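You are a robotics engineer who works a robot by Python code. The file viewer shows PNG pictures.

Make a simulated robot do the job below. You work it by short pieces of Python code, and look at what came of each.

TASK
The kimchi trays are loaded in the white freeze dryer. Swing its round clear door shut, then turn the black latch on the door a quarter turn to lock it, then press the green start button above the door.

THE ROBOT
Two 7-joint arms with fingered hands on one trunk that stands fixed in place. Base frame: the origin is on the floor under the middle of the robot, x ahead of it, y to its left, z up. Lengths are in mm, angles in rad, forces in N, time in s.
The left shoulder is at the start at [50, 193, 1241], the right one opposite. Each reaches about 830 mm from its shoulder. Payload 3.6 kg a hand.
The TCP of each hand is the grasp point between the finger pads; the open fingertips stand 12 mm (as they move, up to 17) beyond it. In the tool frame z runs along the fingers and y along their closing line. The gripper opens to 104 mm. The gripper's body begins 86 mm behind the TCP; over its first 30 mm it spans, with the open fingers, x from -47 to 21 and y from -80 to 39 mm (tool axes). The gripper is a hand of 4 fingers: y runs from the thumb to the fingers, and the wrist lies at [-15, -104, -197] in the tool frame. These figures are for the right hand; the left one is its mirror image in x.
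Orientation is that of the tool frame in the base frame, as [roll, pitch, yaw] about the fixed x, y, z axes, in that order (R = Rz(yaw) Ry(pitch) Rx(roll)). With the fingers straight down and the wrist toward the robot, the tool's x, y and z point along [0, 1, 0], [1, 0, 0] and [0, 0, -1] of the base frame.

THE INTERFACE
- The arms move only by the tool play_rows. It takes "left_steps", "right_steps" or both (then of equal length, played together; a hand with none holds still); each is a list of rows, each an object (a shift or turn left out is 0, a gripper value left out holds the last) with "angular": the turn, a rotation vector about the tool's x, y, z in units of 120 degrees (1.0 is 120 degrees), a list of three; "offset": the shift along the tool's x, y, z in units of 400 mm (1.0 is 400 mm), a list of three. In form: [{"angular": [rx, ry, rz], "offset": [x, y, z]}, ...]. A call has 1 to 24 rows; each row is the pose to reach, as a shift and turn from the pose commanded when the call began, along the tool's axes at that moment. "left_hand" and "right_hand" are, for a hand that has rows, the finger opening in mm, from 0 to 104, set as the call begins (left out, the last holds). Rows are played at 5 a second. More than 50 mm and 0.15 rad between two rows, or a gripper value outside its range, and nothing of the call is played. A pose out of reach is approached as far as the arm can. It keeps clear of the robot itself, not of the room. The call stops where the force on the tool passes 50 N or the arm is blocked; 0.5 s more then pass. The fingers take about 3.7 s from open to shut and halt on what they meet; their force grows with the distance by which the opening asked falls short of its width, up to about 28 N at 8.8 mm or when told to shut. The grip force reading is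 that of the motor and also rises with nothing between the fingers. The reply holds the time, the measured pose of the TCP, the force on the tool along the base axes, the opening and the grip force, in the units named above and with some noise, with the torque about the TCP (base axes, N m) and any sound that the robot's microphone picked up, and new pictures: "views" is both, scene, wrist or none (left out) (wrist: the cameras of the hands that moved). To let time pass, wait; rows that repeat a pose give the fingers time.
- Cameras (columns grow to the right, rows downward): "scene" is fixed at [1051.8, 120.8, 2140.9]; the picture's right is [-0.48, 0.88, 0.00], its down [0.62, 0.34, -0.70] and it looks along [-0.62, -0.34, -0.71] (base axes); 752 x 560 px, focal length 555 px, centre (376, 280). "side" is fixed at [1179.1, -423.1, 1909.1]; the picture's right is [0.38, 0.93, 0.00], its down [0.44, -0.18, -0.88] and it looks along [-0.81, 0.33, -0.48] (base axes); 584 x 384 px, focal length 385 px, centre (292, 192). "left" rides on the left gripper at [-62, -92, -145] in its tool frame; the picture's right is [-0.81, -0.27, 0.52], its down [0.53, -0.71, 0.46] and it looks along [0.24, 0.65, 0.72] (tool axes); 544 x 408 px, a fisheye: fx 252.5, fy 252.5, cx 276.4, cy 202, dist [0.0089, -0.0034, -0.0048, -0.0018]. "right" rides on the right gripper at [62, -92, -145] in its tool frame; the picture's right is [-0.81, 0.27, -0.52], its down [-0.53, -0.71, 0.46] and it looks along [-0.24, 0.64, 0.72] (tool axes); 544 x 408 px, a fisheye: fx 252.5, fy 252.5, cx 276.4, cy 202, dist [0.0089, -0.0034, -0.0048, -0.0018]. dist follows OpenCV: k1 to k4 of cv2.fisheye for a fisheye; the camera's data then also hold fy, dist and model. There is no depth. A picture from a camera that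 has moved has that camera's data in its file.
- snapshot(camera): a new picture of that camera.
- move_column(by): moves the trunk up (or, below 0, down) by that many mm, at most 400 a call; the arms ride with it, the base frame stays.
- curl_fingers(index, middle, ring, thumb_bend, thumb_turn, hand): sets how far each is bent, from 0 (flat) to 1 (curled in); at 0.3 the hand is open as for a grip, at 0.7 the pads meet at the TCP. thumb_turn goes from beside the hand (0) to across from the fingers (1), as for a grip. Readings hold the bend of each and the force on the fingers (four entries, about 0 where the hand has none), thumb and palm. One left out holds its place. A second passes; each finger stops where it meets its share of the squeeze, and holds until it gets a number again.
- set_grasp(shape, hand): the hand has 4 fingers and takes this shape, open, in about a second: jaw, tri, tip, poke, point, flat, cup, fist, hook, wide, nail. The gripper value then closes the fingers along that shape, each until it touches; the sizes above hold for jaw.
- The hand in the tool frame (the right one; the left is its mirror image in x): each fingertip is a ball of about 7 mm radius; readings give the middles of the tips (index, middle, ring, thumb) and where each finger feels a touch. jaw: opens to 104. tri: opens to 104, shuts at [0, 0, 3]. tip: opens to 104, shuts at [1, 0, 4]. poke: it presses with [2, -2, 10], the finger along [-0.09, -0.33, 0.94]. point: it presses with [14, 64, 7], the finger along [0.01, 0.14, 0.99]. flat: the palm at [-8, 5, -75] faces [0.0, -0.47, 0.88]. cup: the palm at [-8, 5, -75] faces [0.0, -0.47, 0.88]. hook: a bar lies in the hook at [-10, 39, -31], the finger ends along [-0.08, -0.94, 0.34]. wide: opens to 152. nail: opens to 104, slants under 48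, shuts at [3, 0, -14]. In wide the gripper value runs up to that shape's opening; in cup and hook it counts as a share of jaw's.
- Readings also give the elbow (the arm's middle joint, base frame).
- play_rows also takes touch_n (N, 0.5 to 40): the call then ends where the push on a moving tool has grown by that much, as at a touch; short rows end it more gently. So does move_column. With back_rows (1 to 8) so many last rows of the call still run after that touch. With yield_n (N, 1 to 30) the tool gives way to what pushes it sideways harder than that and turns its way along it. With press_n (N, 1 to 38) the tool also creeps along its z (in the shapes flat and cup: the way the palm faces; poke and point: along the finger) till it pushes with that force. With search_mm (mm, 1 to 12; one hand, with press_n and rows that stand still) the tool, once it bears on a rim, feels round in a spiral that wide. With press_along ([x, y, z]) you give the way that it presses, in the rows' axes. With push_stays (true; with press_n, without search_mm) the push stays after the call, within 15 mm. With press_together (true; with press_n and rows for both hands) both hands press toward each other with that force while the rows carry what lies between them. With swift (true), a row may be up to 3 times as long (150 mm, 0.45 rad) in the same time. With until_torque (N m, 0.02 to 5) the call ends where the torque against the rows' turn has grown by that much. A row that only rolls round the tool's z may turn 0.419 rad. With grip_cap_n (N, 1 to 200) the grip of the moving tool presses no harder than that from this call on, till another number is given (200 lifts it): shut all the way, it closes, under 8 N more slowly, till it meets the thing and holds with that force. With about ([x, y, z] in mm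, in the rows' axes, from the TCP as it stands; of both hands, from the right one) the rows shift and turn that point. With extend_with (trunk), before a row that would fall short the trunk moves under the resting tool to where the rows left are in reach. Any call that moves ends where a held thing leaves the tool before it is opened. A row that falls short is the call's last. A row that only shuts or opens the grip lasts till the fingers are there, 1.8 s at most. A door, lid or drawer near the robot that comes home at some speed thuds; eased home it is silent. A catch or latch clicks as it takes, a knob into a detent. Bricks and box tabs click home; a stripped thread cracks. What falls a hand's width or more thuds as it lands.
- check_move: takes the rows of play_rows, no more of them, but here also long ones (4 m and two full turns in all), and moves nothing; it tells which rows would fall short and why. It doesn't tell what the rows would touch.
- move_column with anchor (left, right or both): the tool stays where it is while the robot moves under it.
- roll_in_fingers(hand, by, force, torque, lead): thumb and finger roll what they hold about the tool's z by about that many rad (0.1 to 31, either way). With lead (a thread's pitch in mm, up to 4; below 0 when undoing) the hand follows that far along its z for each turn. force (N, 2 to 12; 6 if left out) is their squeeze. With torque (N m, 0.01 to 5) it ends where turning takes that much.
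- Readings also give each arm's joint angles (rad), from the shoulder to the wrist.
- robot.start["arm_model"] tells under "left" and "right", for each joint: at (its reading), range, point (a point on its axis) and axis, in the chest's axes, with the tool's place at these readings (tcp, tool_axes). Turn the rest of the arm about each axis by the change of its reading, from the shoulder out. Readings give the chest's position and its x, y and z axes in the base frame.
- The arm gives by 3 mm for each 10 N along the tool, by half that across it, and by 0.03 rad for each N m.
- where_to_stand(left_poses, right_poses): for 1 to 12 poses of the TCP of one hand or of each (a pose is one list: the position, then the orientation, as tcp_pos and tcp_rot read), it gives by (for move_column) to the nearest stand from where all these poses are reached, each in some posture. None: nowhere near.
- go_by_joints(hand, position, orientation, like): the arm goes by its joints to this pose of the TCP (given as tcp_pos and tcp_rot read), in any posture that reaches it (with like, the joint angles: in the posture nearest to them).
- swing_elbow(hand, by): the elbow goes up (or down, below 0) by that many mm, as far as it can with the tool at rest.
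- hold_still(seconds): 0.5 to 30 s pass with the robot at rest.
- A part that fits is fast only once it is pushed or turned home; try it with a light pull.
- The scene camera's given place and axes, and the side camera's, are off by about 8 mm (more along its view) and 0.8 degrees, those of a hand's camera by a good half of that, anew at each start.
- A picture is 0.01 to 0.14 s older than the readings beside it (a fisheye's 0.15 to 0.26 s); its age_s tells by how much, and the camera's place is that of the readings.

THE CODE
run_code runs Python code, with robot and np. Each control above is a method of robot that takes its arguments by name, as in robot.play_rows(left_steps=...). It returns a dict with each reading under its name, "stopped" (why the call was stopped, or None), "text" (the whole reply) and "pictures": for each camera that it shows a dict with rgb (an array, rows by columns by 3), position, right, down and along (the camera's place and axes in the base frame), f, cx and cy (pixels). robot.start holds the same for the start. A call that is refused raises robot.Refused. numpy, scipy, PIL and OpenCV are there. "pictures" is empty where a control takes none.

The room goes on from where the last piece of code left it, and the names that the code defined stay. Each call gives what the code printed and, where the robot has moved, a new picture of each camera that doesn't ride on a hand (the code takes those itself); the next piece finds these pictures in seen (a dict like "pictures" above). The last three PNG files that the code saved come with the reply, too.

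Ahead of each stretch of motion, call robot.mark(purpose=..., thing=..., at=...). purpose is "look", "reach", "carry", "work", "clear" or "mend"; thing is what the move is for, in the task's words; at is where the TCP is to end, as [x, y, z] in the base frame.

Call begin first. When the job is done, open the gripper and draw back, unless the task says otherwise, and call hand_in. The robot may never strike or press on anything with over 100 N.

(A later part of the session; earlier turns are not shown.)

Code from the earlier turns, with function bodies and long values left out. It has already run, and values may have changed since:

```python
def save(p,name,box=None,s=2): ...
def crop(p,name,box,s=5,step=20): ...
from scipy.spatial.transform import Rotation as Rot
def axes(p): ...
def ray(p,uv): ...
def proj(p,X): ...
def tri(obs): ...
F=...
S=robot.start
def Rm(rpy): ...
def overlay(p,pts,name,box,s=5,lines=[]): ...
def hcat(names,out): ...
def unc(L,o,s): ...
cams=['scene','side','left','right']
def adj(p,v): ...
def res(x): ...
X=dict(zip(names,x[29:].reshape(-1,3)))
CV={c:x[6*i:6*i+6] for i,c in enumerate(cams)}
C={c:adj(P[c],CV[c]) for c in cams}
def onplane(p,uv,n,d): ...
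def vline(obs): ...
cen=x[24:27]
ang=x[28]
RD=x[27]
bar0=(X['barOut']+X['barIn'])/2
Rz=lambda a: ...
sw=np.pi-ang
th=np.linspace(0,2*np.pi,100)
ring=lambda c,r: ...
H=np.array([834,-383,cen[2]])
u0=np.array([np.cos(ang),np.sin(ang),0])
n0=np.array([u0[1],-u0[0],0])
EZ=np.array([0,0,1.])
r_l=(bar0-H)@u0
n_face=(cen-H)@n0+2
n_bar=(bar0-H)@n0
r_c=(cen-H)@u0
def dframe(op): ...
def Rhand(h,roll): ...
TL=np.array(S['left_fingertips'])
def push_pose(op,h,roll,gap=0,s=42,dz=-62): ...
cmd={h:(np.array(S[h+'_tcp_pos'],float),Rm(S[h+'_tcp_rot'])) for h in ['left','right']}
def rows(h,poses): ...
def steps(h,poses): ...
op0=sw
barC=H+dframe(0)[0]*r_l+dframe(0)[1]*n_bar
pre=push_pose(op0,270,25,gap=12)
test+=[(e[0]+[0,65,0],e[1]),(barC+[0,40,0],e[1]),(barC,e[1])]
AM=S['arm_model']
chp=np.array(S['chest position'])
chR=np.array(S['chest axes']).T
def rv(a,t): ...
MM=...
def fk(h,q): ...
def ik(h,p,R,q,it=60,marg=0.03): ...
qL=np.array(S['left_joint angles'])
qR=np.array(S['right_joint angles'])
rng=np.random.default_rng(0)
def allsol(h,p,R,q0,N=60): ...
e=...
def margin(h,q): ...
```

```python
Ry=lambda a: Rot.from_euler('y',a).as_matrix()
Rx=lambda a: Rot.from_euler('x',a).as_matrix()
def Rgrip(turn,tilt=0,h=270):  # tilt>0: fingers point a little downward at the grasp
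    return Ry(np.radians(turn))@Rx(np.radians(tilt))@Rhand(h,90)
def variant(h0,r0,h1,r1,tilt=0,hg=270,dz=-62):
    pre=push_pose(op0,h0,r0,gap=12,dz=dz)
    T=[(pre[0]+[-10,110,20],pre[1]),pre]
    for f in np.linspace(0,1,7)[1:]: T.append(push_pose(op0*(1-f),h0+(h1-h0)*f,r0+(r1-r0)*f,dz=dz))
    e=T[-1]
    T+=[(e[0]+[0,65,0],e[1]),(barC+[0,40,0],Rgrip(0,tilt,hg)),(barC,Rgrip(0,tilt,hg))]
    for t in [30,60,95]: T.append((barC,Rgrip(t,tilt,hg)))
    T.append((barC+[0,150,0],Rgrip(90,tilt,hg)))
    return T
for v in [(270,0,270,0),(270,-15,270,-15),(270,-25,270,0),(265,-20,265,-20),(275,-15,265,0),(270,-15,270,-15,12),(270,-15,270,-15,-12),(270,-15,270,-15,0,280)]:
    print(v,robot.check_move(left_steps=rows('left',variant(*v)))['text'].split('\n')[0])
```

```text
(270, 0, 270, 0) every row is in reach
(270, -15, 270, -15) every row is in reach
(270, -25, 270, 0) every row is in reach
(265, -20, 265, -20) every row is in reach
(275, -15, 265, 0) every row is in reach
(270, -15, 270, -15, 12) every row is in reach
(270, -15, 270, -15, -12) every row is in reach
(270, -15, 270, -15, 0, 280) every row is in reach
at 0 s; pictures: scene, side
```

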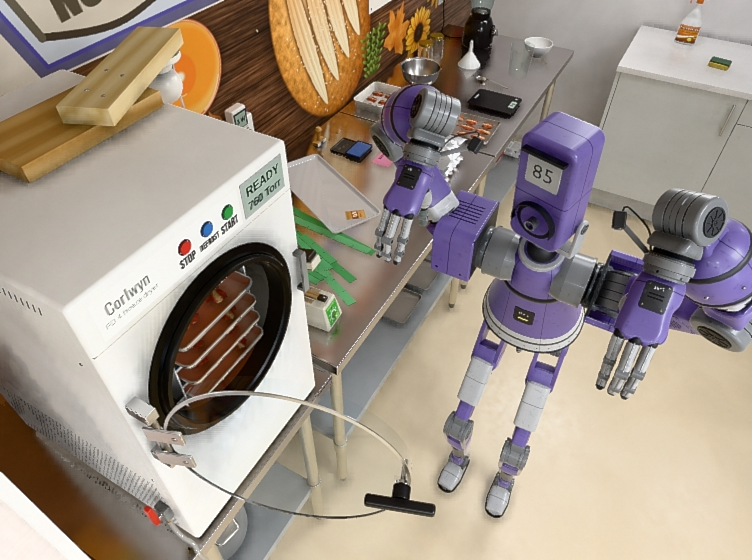

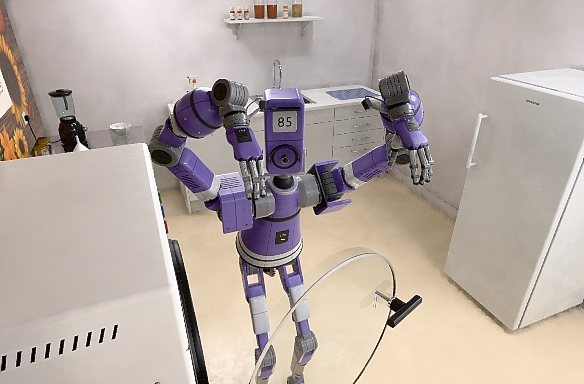

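```python
def bez(Ps,t):
    Ps=[np.array(p,float) for p in Ps]
    while len(Ps)>1: Ps=[a+(b-a)*t for a,b in zip(Ps,Ps[1:])]
    return Ps[0]
def slerp(R0,R1,t): return R0@Rot.from_rotvec(Rot.from_matrix(R0.T@R1).as_rotvec()*t).as_matrix()
def ease(t,a=.2,b=None):
    b=a if b is None else b
    t=min(max(t,0),1); v=1/(1-a/2-b/2)
    if t<a: return v*t*t/2/a
    if t>1-b: return 1-v*(1-t)**2/2/b
    return v*(t-a/2)
PP=lambda op,gap=0: push_pose(op,270-5*op/op0,-5,gap=gap,s=38,dz=-72)
pre=PP(op0,14)
p0,R0=cmd['left']
N=18
reach=[(bez([p0,p0+[90,-10,-90],pre[0]+[-35,170,0],pre[0]],ease(i/N,.2,.35)),slerp(R0,pre[1],ease(i/14,.2))) for i in range(1,N+1)]
print(steps('left',reach).max(0))
# crude hand model (left), spheres
def seg(a,b,r,n=6): return [(np.array(a)+(np.array(b)-np.array(a))*t,r) for t in np.linspace(0,1,n)]
HM=[]
for xx in [-6.5,11,28]: HM+=seg((xx,59,3),(xx,60,-25),9)+seg((xx,60,-25),(xx,32,-60),11)+seg((xx,32,-60),(xx,-30,-115),17)
HM+=seg((1,-59,2),(0,-52,-40),10)+seg((0,-52,-40),(0,-25,-85),20)+seg((15,-40,-120),(15,-104,-197),45)+[(np.array([-62,-92,-145.]),25)]
HP=np.array([h[0] for h in HM]);HR=np.array([h[1] for h in HM])
def clear(p,R,op):
    u,n=dframe(op); W=p+HP@R.T-H; a,b,c=W@u,W@n,W[:,2]
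    disc=np.hypot(np.maximum(np.hypot(a-r_c,c)-RD-2,0),np.maximum(np.abs(b-(n_face-13))-13,0))-HR
    bar=np.sqrt(np.maximum(np.abs(a-r_l)-46,0)**2+(b-n_bar)**2+c**2)-12-HR
    tong=np.sqrt((a-r_l)**2+(b+23)**2+np.maximum(np.abs(c+25)-25,0)**2)-8-HR
    return np.round([disc.min(),bar.min(),tong.min()])
for p,R in reach: print(p.round(),clear(p,R,op0))
for f in np.linspace(1,0,6): print(f,PP(op0*f)[0].round(),clear(*PP(op0*f),op0*f))
print(robot.check_move(left_steps=rows('left',reach))['text'])
e=PP(0)
T=reach[1::2]+[PP(op0*f) for f in np.linspace(1,0,7)]+[(e[0]+[0,65,0],e[1]),(barC+[0,40,0],Rgrip(0)),(barC,Rgrip(0))]+[(barC,Rgrip(t)) for t in [30,60,100]]+[(barC+[0,150,0],Rgrip(90))]
print(robot.check_move(left_steps=rows('left',T))['text'])
```

```text
[32.199  0.14 ]
[ 450.  194. 1473.] [277. 276. 288.]
[ 459.  192. 1464.] [268. 265. 278.]
[ 474.  190. 1449.] [253. 247. 262.]
[ 495.  185. 1430.] [233. 221. 241.]
[ 518.  178. 1409.] [212. 194. 218.]
[ 540.  169. 1389.] [190. 166. 195.]
[ 563.  158. 1370.] [168. 139. 174.]
[ 584.  144. 1352.] [147. 112. 152.]
[ 605.  128. 1336.] [124.  85. 132.]
[ 625.  108. 1321.] [100.  60. 111.]
[ 643.   86. 1309.] [75. 38. 90.]
[ 660.   60. 1299.] [50. 25. 70.]
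[ 672.   34. 1292.] [29. 27. 56.]
[ 681.   11. 1288.] [18. 29. 48.]
[ 687.   -9. 1287.] [14. 24. 41.]
[ 691.  -23. 1286.] [13. 23. 33.]
[ 693.  -32. 1286.] [12. 24. 27.]
[ 694.  -36. 1286.] [11. 24. 25.]
1.0 [ 680.  -40. 1286.] [-3. 27. 32.]
0.8 [ 602.  -75. 1286.] [-2. 23. 38.]
0.6 [ 534. -127. 1286.] [-2. 23. 42.]
0.3999999999999999 [ 481. -195. 1286.] [-2. 28. 44.]
0.19999999999999996 [ 445. -273. 1286.] [-1. 28. 44.]
0.0 [ 430. -357. 1286.] [-1. 29. 44.]
every row is in reach
left fingertips at the last pose, as now bent (base frame): [[751.0, -44.0, 1286.0], [750.0, -45.0, 1269.0], [750.0, -41.0, 1252.0], [634.0, -33.0, 1290.0]]
every row is in reach
left fingertips at the last pose, as now bent (base frame): [[507.0, -191.0, 1346.0], [508.0, -192.0, 1329.0], [509.0, -188.0, 1312.0], [390.0, -190.0, 1340.0]]
at 0 s; pictures: scene, side
```

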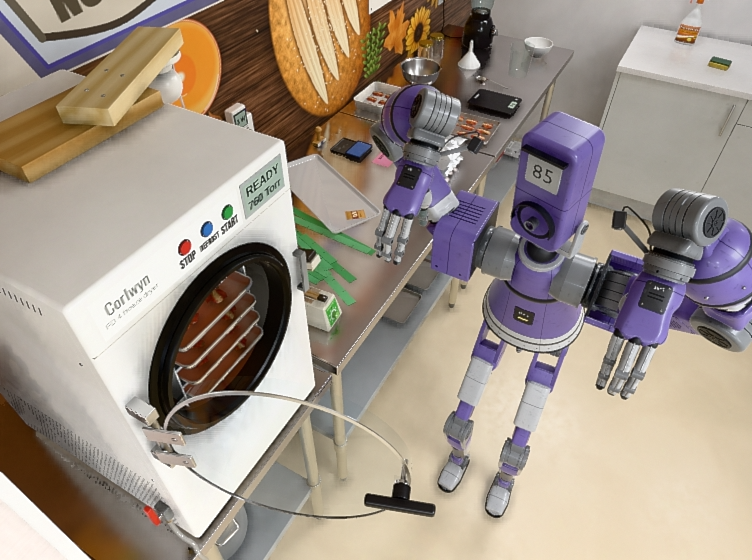

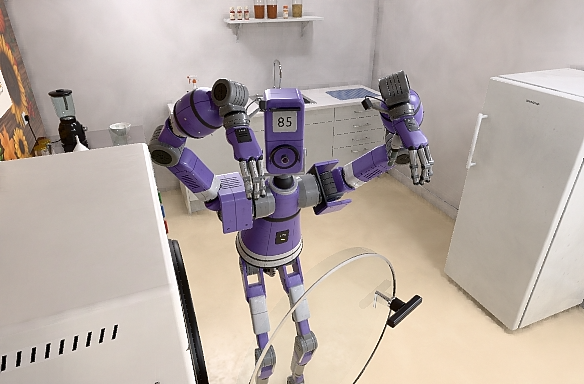

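```python
last=None
def meas(r,h): return np.array(r[h+'_tcp_pos'],float),Rm(r[h+'_tcp_rot'])
def play(left=None,right=None,**kw):
    global last
    a={}
    if left: a['left_steps']=rows('left',left)
    if right: a['right_steps']=rows('right',right)
    r=robot.play_rows(**a,**kw); last=r
    for h,L in (('left',left),('right',right)):
        if L:
            m=meas(r,h)
            free=r['stopped'] is None and not any(k in kw for k in('press_n','yield_n')) and np.linalg.norm(m[0]-L[-1][0])<6
            cmd[h]=(np.array(L[-1][0],float),L[-1][1]) if free else m
    print(r['text'])
    return r
robot.mark(purpose='reach',thing='round clear door',at=pre[0].round().tolist())
r=play(left=reach,views='wrist')
W1=robot.snapshot(camera='left')['pictures']['left']
def doorlines(op):
    u,n=dframe(op); c=H+u*r_c+n*(n_face-2); b=H+u*r_l+n*n_bar
    return [c+RD*(np.outer(np.cos(th),u)+np.outer(np.sin(th),EZ)),np.array([b+u*t for t in np.linspace(-52,52,9)]),np.array([b-n*t for t in np.linspace(0,68,5)])]
overlay(adj(W1,CV['left']),[],'a.png',(0,0,544,408),s=2.5,lines=doorlines(op0))
```

```text
clock: 4.0
left_tcp_pos: [692.5, -36.0, 1286.5]
left_tcp_rot: [-1.615, 1.485, 3.005]
left_ft_force: [-0.1, -0.2, -0.5]
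left_torque: [0.0, 0.03, 0.0]
left_finger_gap: 103.5
left_grasp_force: 0.2
left_shape: jaw
left_bend: [0.3, 0.3, 0.3, 0.3, 0.97]
left_finger forces: [0.0, 0.1, 0.1, 0.1, 0.1, 0.1]
left_fingertips: [[-6.5, 58.6, 2.8], [10.9, 58.7, 4.1], [27.7, 60.4, -0.1], [0.9, -59.3, 2.1]]
left_joint angles: [1.717, 0.337, -0.897, 0.984, -1.129, 0.67, -2.391]
left_elbow: [352.4, 276.0, 1192.1]
right_tcp_pos: [361.2, -192.8, 1475.0]
right_tcp_rot: [-3.141, 0.0, 1.569]
right_ft_force: [0.9, -0.7, -1.3]
right_torque: [0.0, 0.01, -0.01]
right_finger_gap: 103.6
right_grasp_force: 0.0
right_shape: jaw
right_bend: [0.3, 0.3, 0.3, 0.3, 0.97]
right_finger forces: [0.1, 0.0, 0.0, 0.0, 0.0, 0.0]
right_fingertips: [[6.6, 58.3, 2.5], [-11.1, 58.8, 4.1], [-27.8, 58.4, -0.1], [-0.5, -59.5, 2.3]]
right_joint angles: [0.29, 2.482, 0.981, 1.497, 2.204, -1.63, 0.66]
right_elbow: [85.0, -364.5, 1499.3]
left joints allow a turn about the tool's z of: [0.349, -0.873]
trunk travel left (down, up): [-468.0, 68.0]
chest position: [31.3, -0.4, 1247.9]
chest axes: [[0.9345, 0.0, -0.356], [0.0, 1.0, 0.0001], [0.356, -0.0001, 0.9345]]
at 4 s; pictures: scene, side, a.png
```

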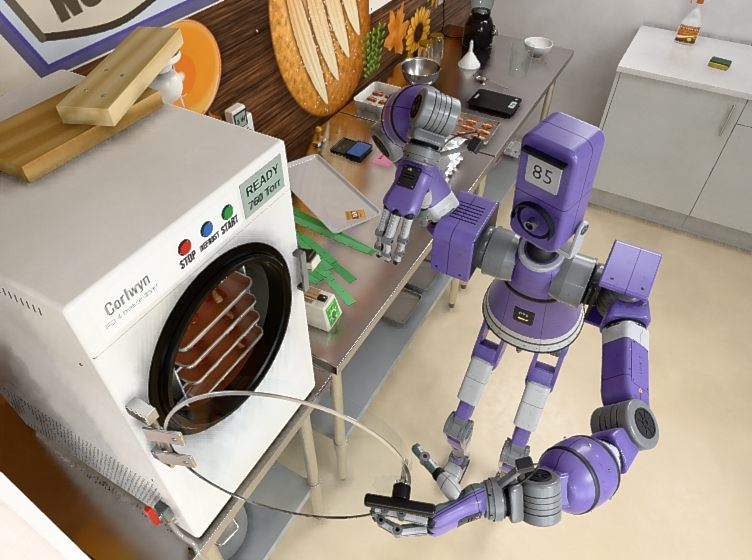

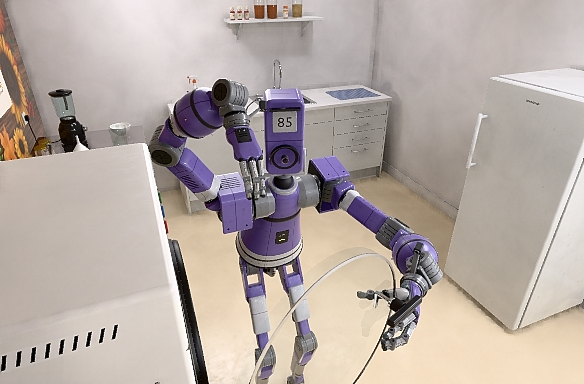

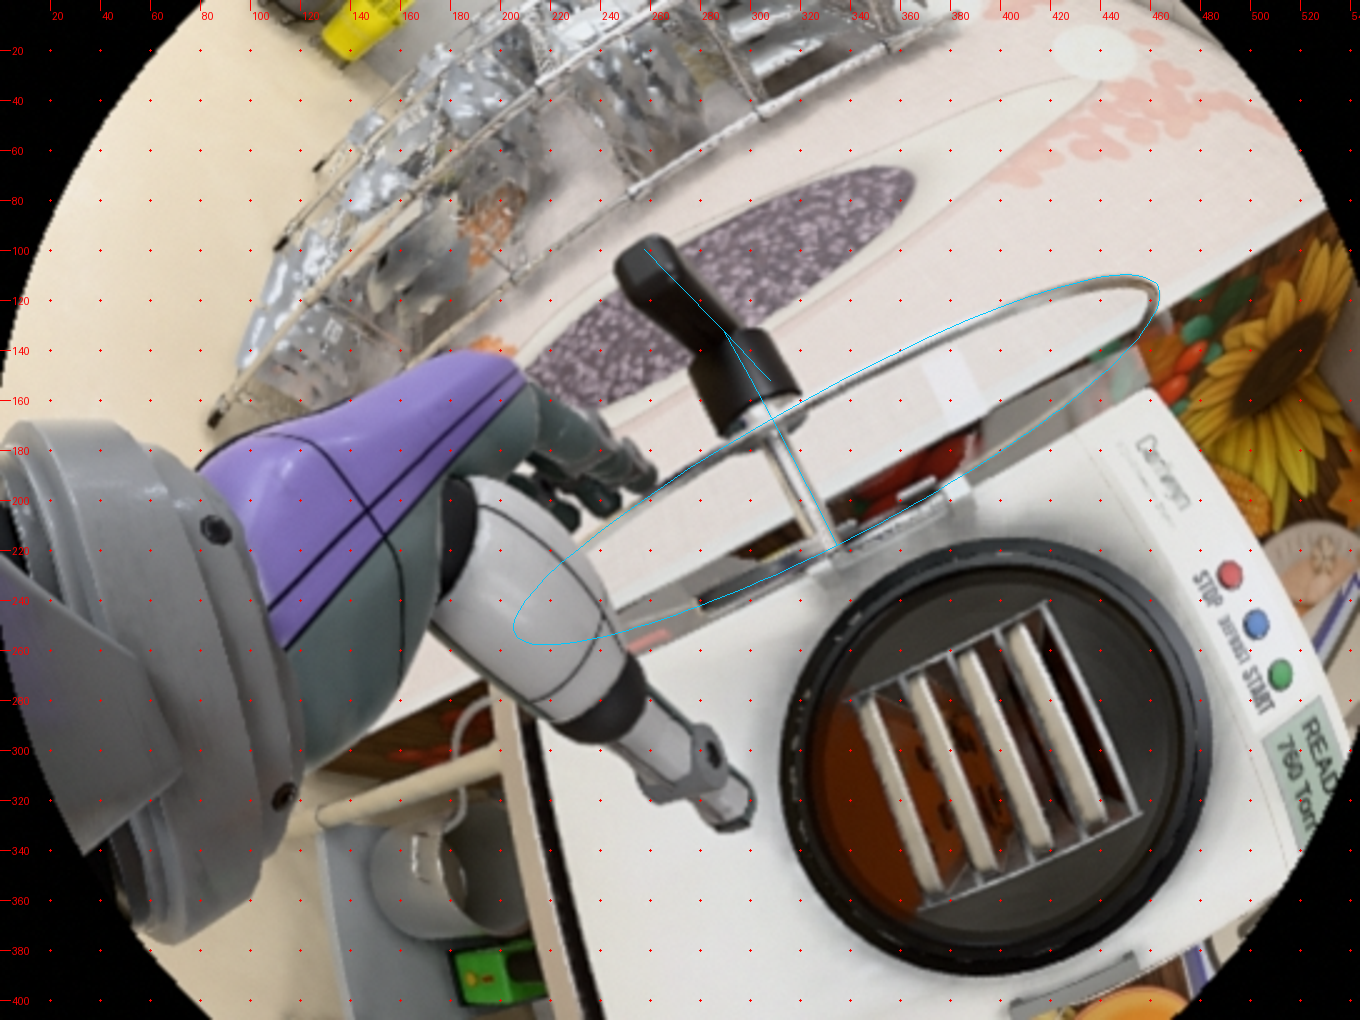

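```python
op1=np.radians(3)
Ltot=14+347*(op0-op1)
def arcpose(d):
    # gap closes over the first 14 mm, then the arc
    return PP(op0,14-d) if d<14 else PP(op0-(d-14)/347)
swing=[arcpose(Ltot*ease(i/24,.3,.35)) for i in range(1,25)]
print(steps('left',swing)[:,0].round())
e=PP(0)
T=swing[1::2]+[e,(e[0]+[0,65,0],e[1]),(barC+[0,40,0],Rgrip(0)),(barC,Rgrip(0))]+[(barC,Rgrip(t)) for t in [30,60,100]]+[(barC+[0,150,0],Rgrip(90))]
print(robot.check_move(left_steps=rows('left',T))['text'])
A1=adj(W1,CV['left'])
for k in ['green','blue','red','keeperTop','keeperBot']: print(k,proj(A1,X[k]))
overlay(A1,[X[k] for k in ['green','blue','red','keeperTop','keeperBot']],'a.png',(290,190,544,408),s=5)
```

```text
[ 2.  5.  9. 13. 16. 20. 24. 26. 26. 26. 26. 26. 26. 26. 26. 26. 24. 20. 17. 14. 11.  8.  5.  2.]
every row is in reach
left fingertips at the last pose, as now bent (base frame): [[506.0, -191.0, 1346.0], [507.0, -192.0, 1329.0], [508.0, -188.0, 1312.0], [389.0, -190.0, 1340.0]]
green [513.771 271.493]
blue [503.782 251.408]
red [493.333 231.26 ]
keeperTop [458.533 388.043]
keeperBot [404.297 408.967]
at 4 s; pictures: scene, side, a.png
```

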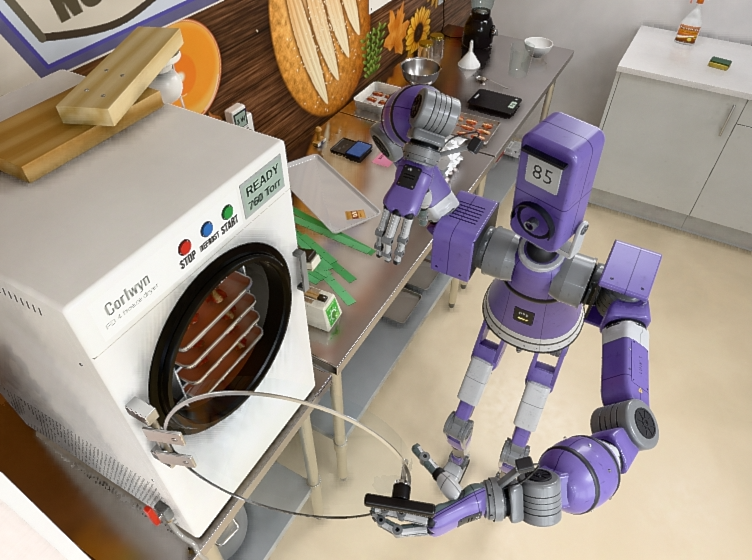

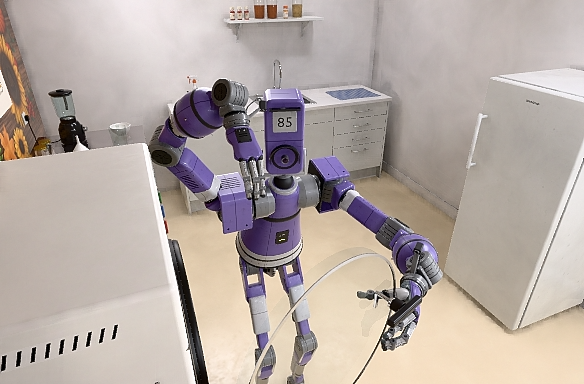

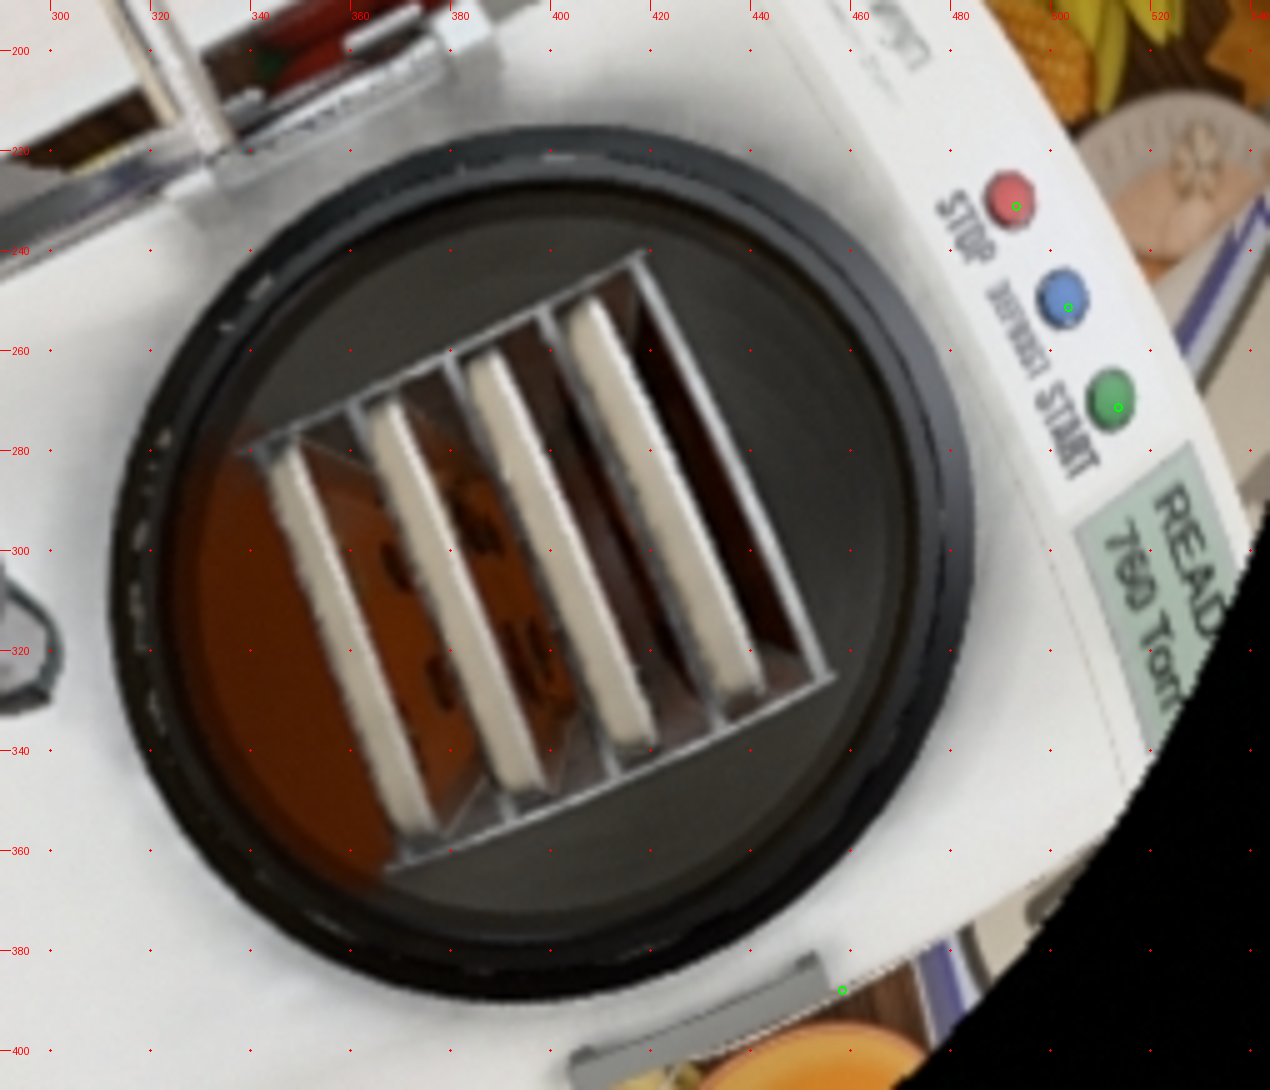

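```python
robot.mark(purpose='work',thing='round clear door',at=PP(0)[0].round().tolist())
r=play(left=swing)
if r['stopped'] is None and np.linalg.norm(r['left_ft_force'])<6 and np.linalg.norm(meas(r,'left')[0]-swing[-1][0])<6:
    home=[PP(a) for a in np.linspace(op1,np.radians(-1.8),11)[1:]]
    r=play(left=home,touch_n=4)
W2=robot.snapshot(camera='left')['pictures']['left']
overlay(adj(W2,CV['left']),[],'a.png',(0,0,544,408),s=2.5,lines=doorlines(0))
```

```text
clock: 10.3
left_tcp_pos: [429.3, -340.5, 1283.0]
left_tcp_rot: [-1.603, 1.478, 3.101]
left_ft_force: [-0.3, 0.5, 0.5]
left_torque: [0.0, 0.01, 0.02]
left_finger_gap: 104.2
left_grasp_force: 0.1
left_shape: jaw
left_bend: [0.3, 0.3, 0.3, 0.3, 0.97]
left_finger forces: [0.0, 0.3, 0.0, 0.0, 0.0, 0.0]
left_fingertips: [[-5.1, 58.3, 2.5], [10.9, 58.7, 4.1], [27.0, 61.0, -0.1], [0.9, -59.3, 2.1]]
left_touch: [-, [7.4, 62.4, 13.0], -, -]
left_joint angles: [2.316, -0.084, -1.785, 1.721, 0.15, -0.796, -2.724]
left_elbow: [339.2, 137.5, 1351.4]
right_tcp_pos: [361.2, -192.8, 1475.0]
right_tcp_rot: [-3.141, 0.0, 1.569]
right_ft_force: [0.3, 0.0, -0.2]
right_torque: [0.0, 0.01, 0.01]
right_finger_gap: 103.6
right_grasp_force: 0.2
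right_shape: jaw
right_bend: [0.3, 0.3, 0.3, 0.3, 0.97]
right_finger forces: [0.0, 0.1, 0.0, 0.1, 0.0, 0.0]
right_fingertips: [[6.6, 58.3, 2.5], [-11.1, 58.8, 4.1], [-27.8, 58.4, -0.1], [-0.5, -59.5, 2.3]]
right_joint angles: [0.29, 2.482, 0.981, 1.499, 2.204, -1.63, 0.66]
right_elbow: [84.9, -365.0, 1500.7]
left joints allow a turn about the tool's z of: [2.269, -0.873]
trunk travel left (down, up): [-468.0, 68.0]
chest position: [31.1, -0.3, 1248.2]
chest axes: [[0.9348, 0.0, -0.3553], [0.0, 1.0, 0.0], [0.3553, 0.0, 0.9348]]
clock: 12.8
left_tcp_pos: [428.8, -361.0, 1284.4]
left_tcp_rot: [-1.589, 1.479, 3.134]
left_ft_force: [-0.6, 1.5, 0.5]
left_torque: [0.02, -0.02, 0.09]
left_finger_gap: 104.2
left_grasp_force: 0.0
left_shape: jaw
left_bend: [0.3, 0.3, 0.3, 0.3, 0.97]
left_finger forces: [0.1, 1.8, 0.0, 0.1, 0.0, 0.0]
left_fingertips: [[-5.1, 58.3, 2.5], [10.3, 59.8, 4.0], [27.0, 61.0, -0.1], [0.9, -59.3, 2.1]]
left_touch: [-, [9.1, 63.2, 11.9], -, -]
left_joint angles: [2.271, -0.15, -1.738, 1.642, 0.182, -0.819, -2.806]
left_elbow: [339.6, 115.6, 1333.9]
right_tcp_pos: [361.2, -192.2, 1475.1]
right_tcp_rot: [-3.141, 0.0, 1.569]
right_ft_force: [0.3, -0.2, 0.3]
right_torque: [0.0, 0.01, 0.01]
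right_finger_gap: 103.6
right_grasp_force: 0.0
right_shape: jaw
right_bend: [0.3, 0.3, 0.3, 0.3, 0.97]
right_finger forces: [0.0, 0.0, 0.0, 0.0, 0.0, 0.0]
right_fingertips: [[6.6, 58.3, 2.5], [-11.1, 58.8, 4.1], [-27.8, 58.4, -0.1], [-0.5, -59.5, 2.3]]
right_joint angles: [0.291, 2.484, 0.981, 1.497, 2.206, -1.632, 0.66]
right_elbow: [88.2, -362.7, 1499.6]
left joints allow a turn about the tool's z of: [1.92, -0.698]
trunk travel left (down, up): [-467.0, 69.0]
chest position: [31.3, 0.1, 1247.7]
chest axes: [[0.9343, -0.0001, -0.3565], [0.0, 1.0, -0.0003], [0.3565, 0.0003, 0.9343]]
stopped in row 10 (left hand): the force on the tool changed by as much as was asked; the commanded pose now lies on the row's line, as far along as the tool got
at 13 s; pictures: scene, side, a.png
```

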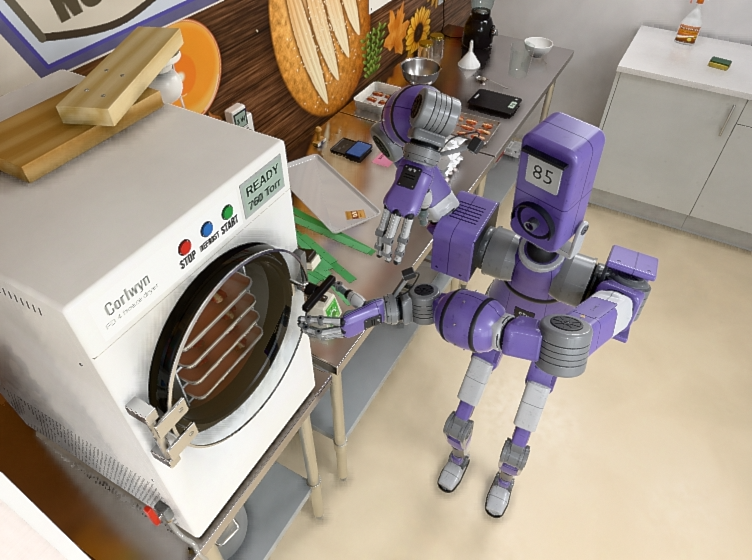

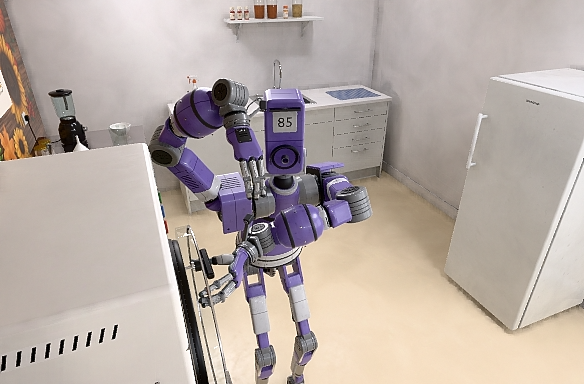

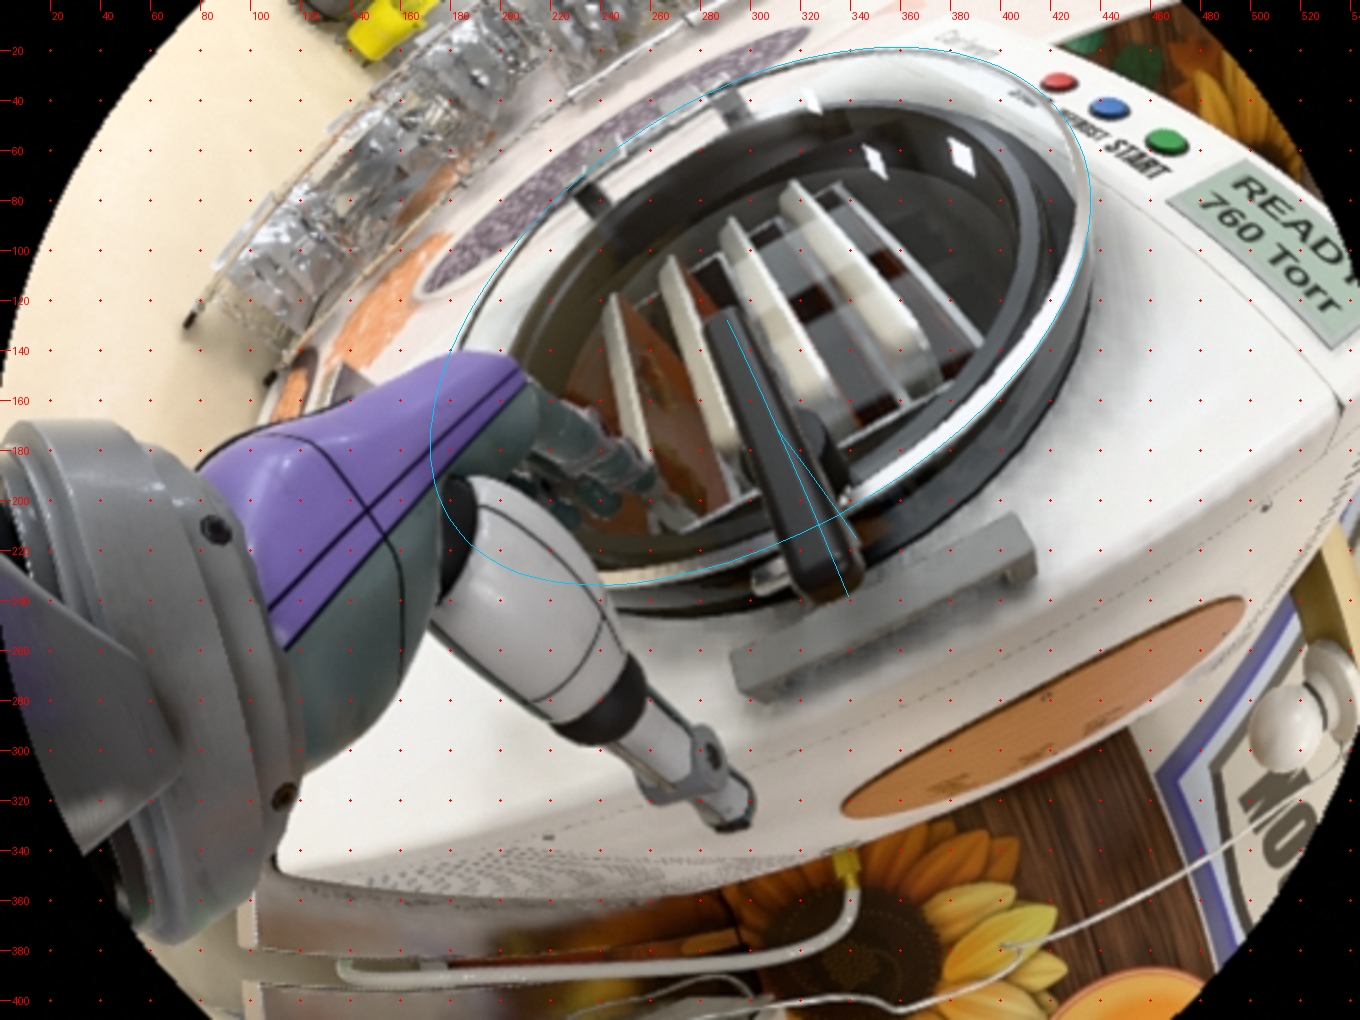

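```python
m=meas(last,'left')
a=min(np.linspace(op1,np.radians(-1.8),200),key=lambda a:abs(PP(a)[0][1]-m[0][1])); cmd['left']=PP(a); print(np.degrees(a),cmd['left'][0])
Q={c:adj(robot.snapshot(camera=c)['pictures'][c],CV[c]) for c in cams}
overlay(Q['scene'],[],'l.png',(270,230,360,340),s=8,lines=doorlines(0))
overlay(Q['side'],[],'r.png',(160,215,250,325),s=8,lines=doorlines(0))
hcat(['l.png','r.png'],'a.png')
overlay(Q['left'],[],'b.png',(260,105,430,295),s=6,lines=doorlines(0))
overlay(Q['right'],[],'c.png',(150,130,430,380),s=4,lines=doorlines(0))
```

```text
-0.5698492462311558 [ 429.559 -360.944 1285.689]
at 13 s; pictures: a.png, b.png, c.png
```

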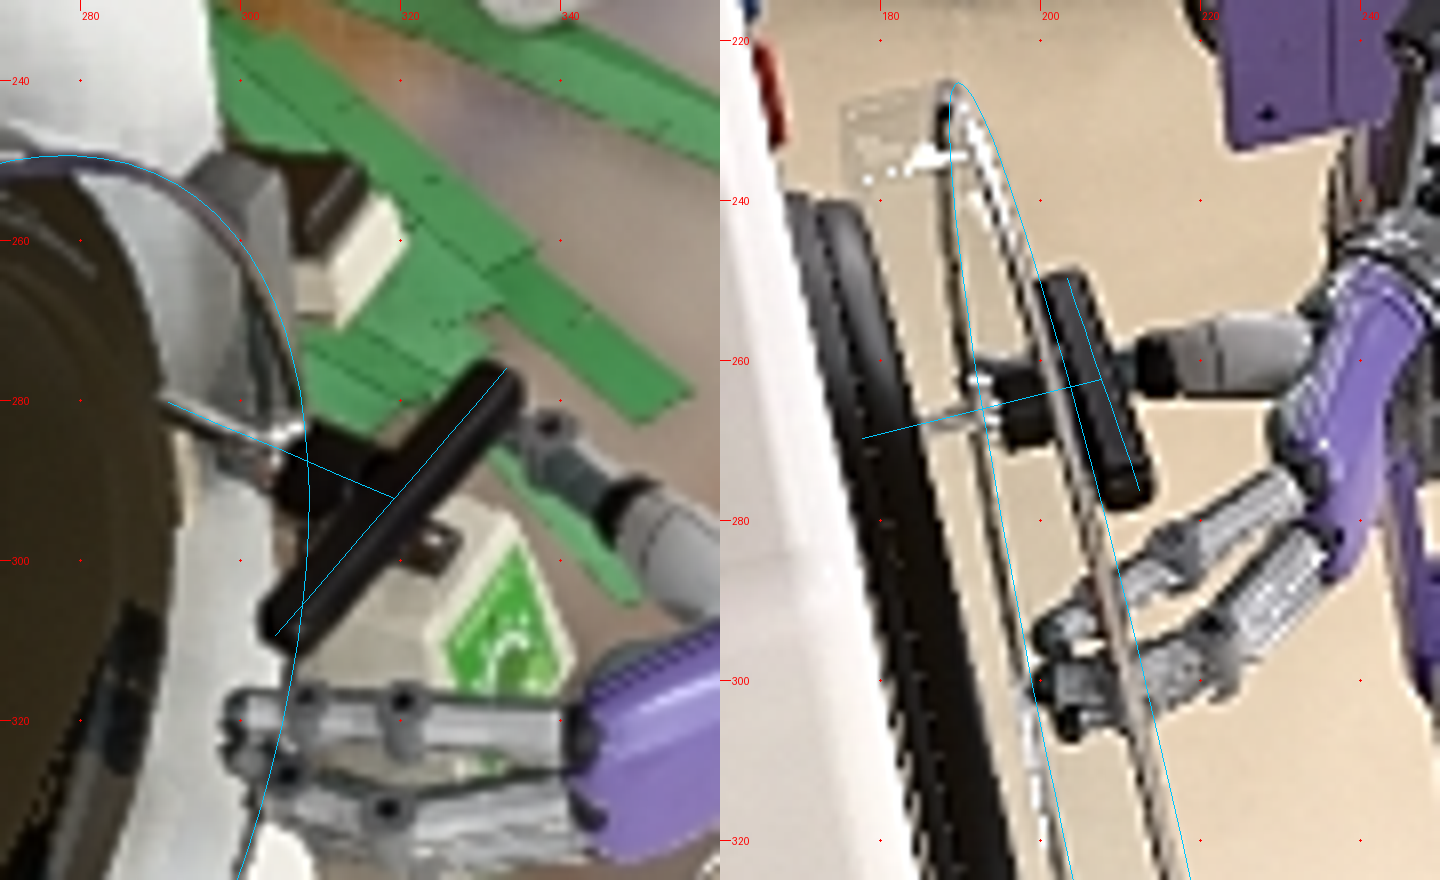

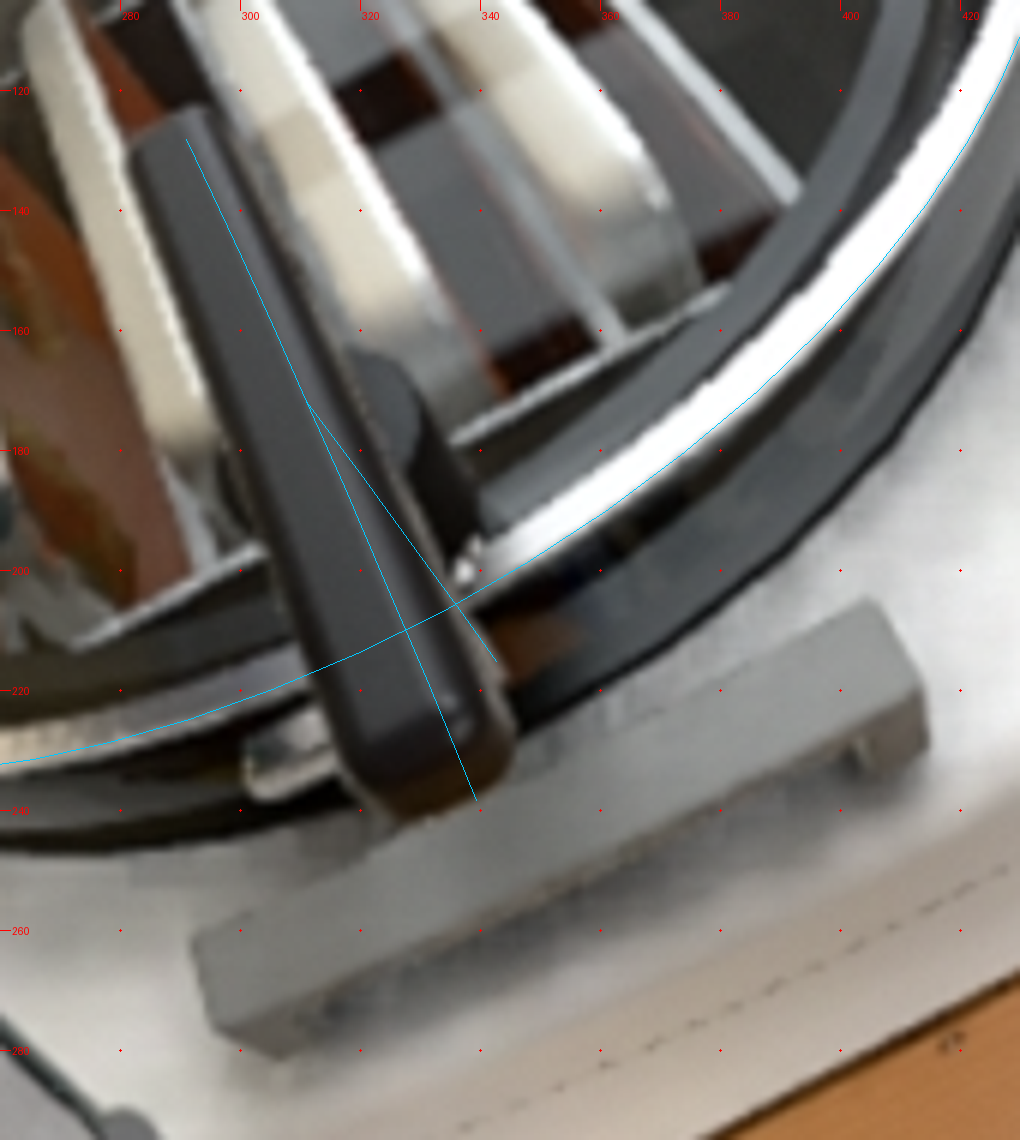

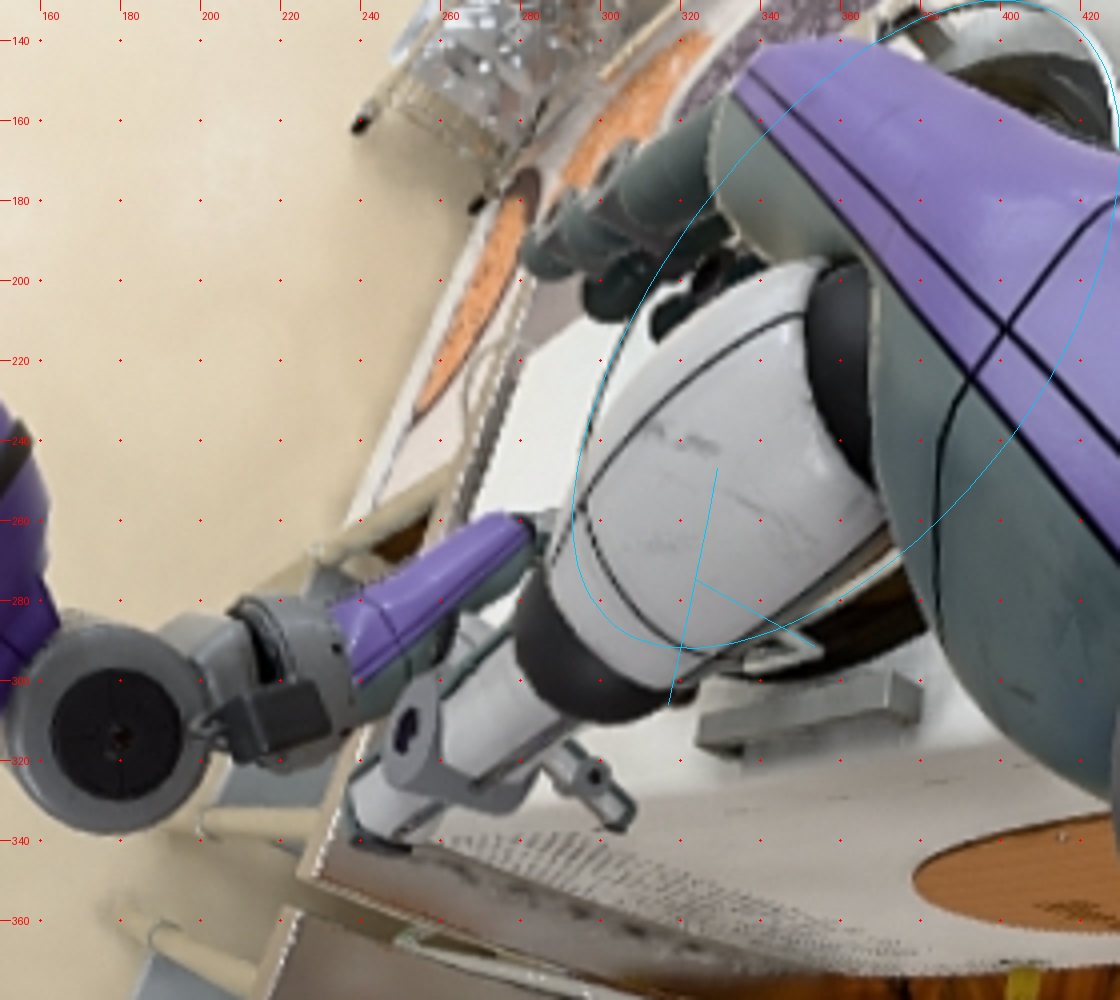

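```python
eo=tri([(Q['scene'],(333,276.5)),(Q['side'],(202.5,250)),(Q['left'],(333,233))]);ei=tri([(Q['scene'],(304.8,309)),(Q['side'],(211.5,277)),(Q['left'],(289,127.5))])
print(eo,ei); B=(eo[0]+ei[0])/2; print(B)
print('green',tri([(C['scene'],F['green']['scene']),(C['right'],F['green']['right']),(A1,(512.2,270)),(Q['left'],(466,56))]))
print('fingertip in scene',[proj(Q[c],m[0]+np.array(last['left_fingertips'])@m[1].T) for c in['scene','side','right']])
G=B+[0,2,0]
p0,R0=cmd['left']
N=19
path=[]
Gpre=G+[0,0,0]
for i in range(1,N+1):
    t=ease(i/N,.12,.25)
    path.append((bez([p0,p0+[0,85,-5],G+[0,62,0],Gpre],t),slerp(R0,Rgrip(0),ease((i-2)/14,.15))))
print(steps('left',path).max(0))
for p,R in path: print(p.round(),np.degrees(Rot.from_matrix(R0.T@R).magnitude()).round(),clear(p,R,np.radians(-.3)))
print(robot.check_move(left_steps=rows('left',path+[(G,Rgrip(t)) for t in [30,60,100]]+[(G+[0,150,0],Rgrip(90))]))['text'])
```

```text
(array([ 399.56 , -337.406, 1341.385]), [array([-0.5,  0.3]), array([0.9, 0.5]), array([4.7, 2.5])]) (array([ 501.208, -337.461, 1340.846]), [array([-0.5,  0.6]), array([ 0.8, -0.4]), array([1.6, 1.8])])
[ 450.384 -337.434 1341.116]
green (array([ 565.869, -415.561, 1590.303]), [array([-1.3,  1. ]), array([-0.4, -0.5]), array([0.6, 0.7]), array([0.6, 0.2])])
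fingertip in scene [array([[300.16 , 319.217],
       [300.226, 323.925],
       [302.726, 329.797],
       [330.761, 281.307]]), array([[202.488, 294.841],
       [202.614, 300.068],
       [205.16 , 304.801],
       [193.073, 262.962]]), array([[317.291, 270.476],
       [312.57 , 272.89 ],
       [305.377, 274.298],
       [304.507, 332.225]])]
[13.492  0.139]
[ 430. -357. 1286.] 0.0 [ 1. 30. 45.]
[ 430. -347. 1285.] 0.0 [11. 34. 53.]
[ 430. -334. 1287.] 2.0 [25. 31. 65.]
[ 431. -322. 1289.] 8.0 [36. 25. 75.]
[ 433. -312. 1292.] 16.0 [46. 19. 84.]
[ 434. -305. 1296.] 24.0 [54. 16. 91.]
[ 436. -299. 1301.] 32.0 [59. 17. 95.]
[ 438. -295. 1307.] 40.0 [63. 20. 98.]
[ 440. -293. 1312.] 48.0 [ 65.  22. 100.]
[ 442. -293. 1318.] 55.0 [ 66.  23. 101.]
[ 444. -294. 1323.] 63.0 [ 64.  24. 101.]
[ 446. -298. 1328.] 71.0 [61. 27. 95.]
[ 447. -303. 1333.] 79.0 [56. 31. 88.]
[ 449. -310. 1337.] 87.0 [49. 35. 80.]
[ 450. -318. 1339.] 93.0 [41. 37. 71.]
[ 450. -325. 1340.] 95.0 [34. 38. 64.]
[ 450. -331. 1341.] 95.0 [28. 38. 58.]
[ 450. -334. 1341.] 95.0 [24. 37. 55.]
[ 450. -335. 1341.] 95.0 [23. 36. 53.]
every row is in reach
left fingertips at the last pose, as now bent (base frame): [[508.0, -190.0, 1346.0], [509.0, -191.0, 1329.0], [509.0, -187.0, 1313.0], [390.0, -190.0, 1340.0]]
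at 13 s; pictures: scene, side
```

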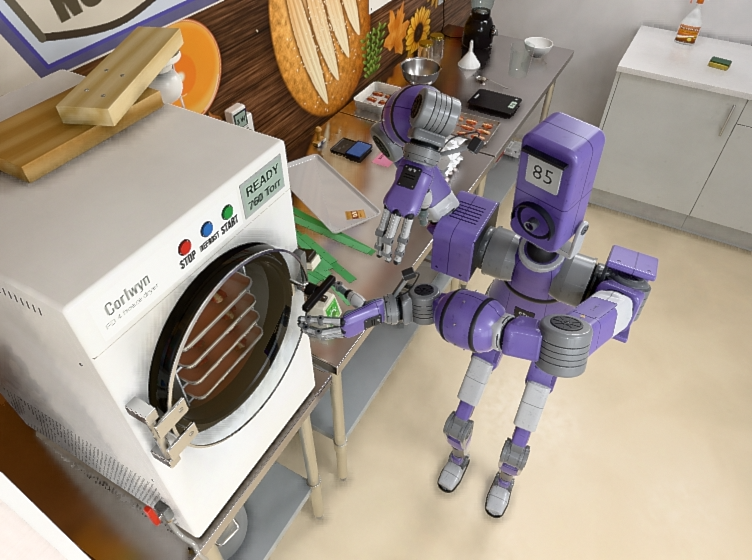

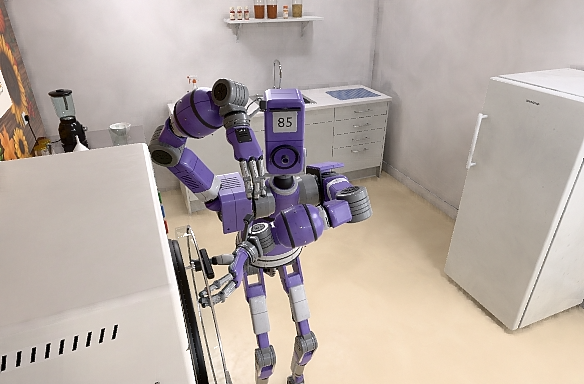

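```python
G=B+[0,5,0]
path=[(bez([p0,p0+[0,88,-5],G+[0,60,0],G],ease(i/N,.12,.25)),slerp(R0,Rgrip(0),ease((i-2)/14,.15))) for i in range(1,N+1)]
robot.mark(purpose='reach',thing='black latch',at=G.round().tolist())
r=play(left=path,left_hand=56)
Q={c:adj(robot.snapshot(camera=c)['pictures'][c],CV[c]) for c in cams}
def views(lines=[]):
    overlay(Q['scene'],[],'l.png',(270,230,360,340),s=8,lines=lines)
    overlay(Q['side'],[],'r.png',(160,215,250,325),s=8,lines=lines)
    hcat(['l.png','r.png'],'a.png')
    overlay(Q['left'],[],'b.png',(160,120,420,380),s=4.5,lines=lines)
    overlay(Q['right'],[],'c.png',(240,230,410,360),s=7,lines=lines)
views(doorlines(0))
```

```text
clock: 17.0
left_tcp_pos: [449.1, -334.4, 1339.1]
left_tcp_rot: [1.572, 0.001, 0.004]
left_ft_force: [-1.0, -0.5, -0.7]
left_torque: [0.0, 0.0, 0.0]
left_finger_gap: 55.1
left_grasp_force: 0.0
left_shape: jaw
left_bend: [0.48, 0.49, 0.48, 0.5, 1.0]
left_finger forces: [0.0, 0.1, 0.1, 0.1, 0.1, 0.0]
left_fingertips: [[-5.9, 34.9, 3.6], [11.6, 35.3, 4.5], [27.0, 35.7, -0.2], [0.4, -35.7, 3.1]]
left_joint angles: [2.101, -0.124, -1.831, 1.196, -1.616, -0.883, -2.761]
left_elbow: [351.9, 128.3, 1282.0]
right_tcp_pos: [361.0, -192.5, 1475.0]
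right_tcp_rot: [3.14, 0.0, 1.569]
right_ft_force: [0.3, -0.2, 0.3]
right_torque: [0.01, 0.03, 0.0]
right_finger_gap: 103.6
right_grasp_force: 0.1
right_shape: jaw
right_bend: [0.3, 0.3, 0.3, 0.3, 0.97]
right_finger forces: [0.1, 0.1, 0.1, 0.1, 0.0, 0.1]
right_fingertips: [[6.6, 58.3, 2.5], [-11.1, 58.8, 4.1], [-27.8, 58.4, -0.1], [-0.5, -59.5, 2.3]]
right_joint angles: [0.29, 2.482, 0.981, 1.499, 2.204, -1.63, 0.66]
right_elbow: [88.3, -366.9, 1501.3]
left joints allow a turn about the tool's z of: [0.873, -2.269]
trunk travel left (down, up): [-467.0, 69.0]
chest position: [31.1, -0.2, 1248.0]
chest axes: [[0.9346, 0.0, -0.3557], [0.0, 1.0, -0.0001], [0.3557, 0.0001, 0.9346]]
at 17 s; pictures: scene, side, a.png, b.png, c.png
```

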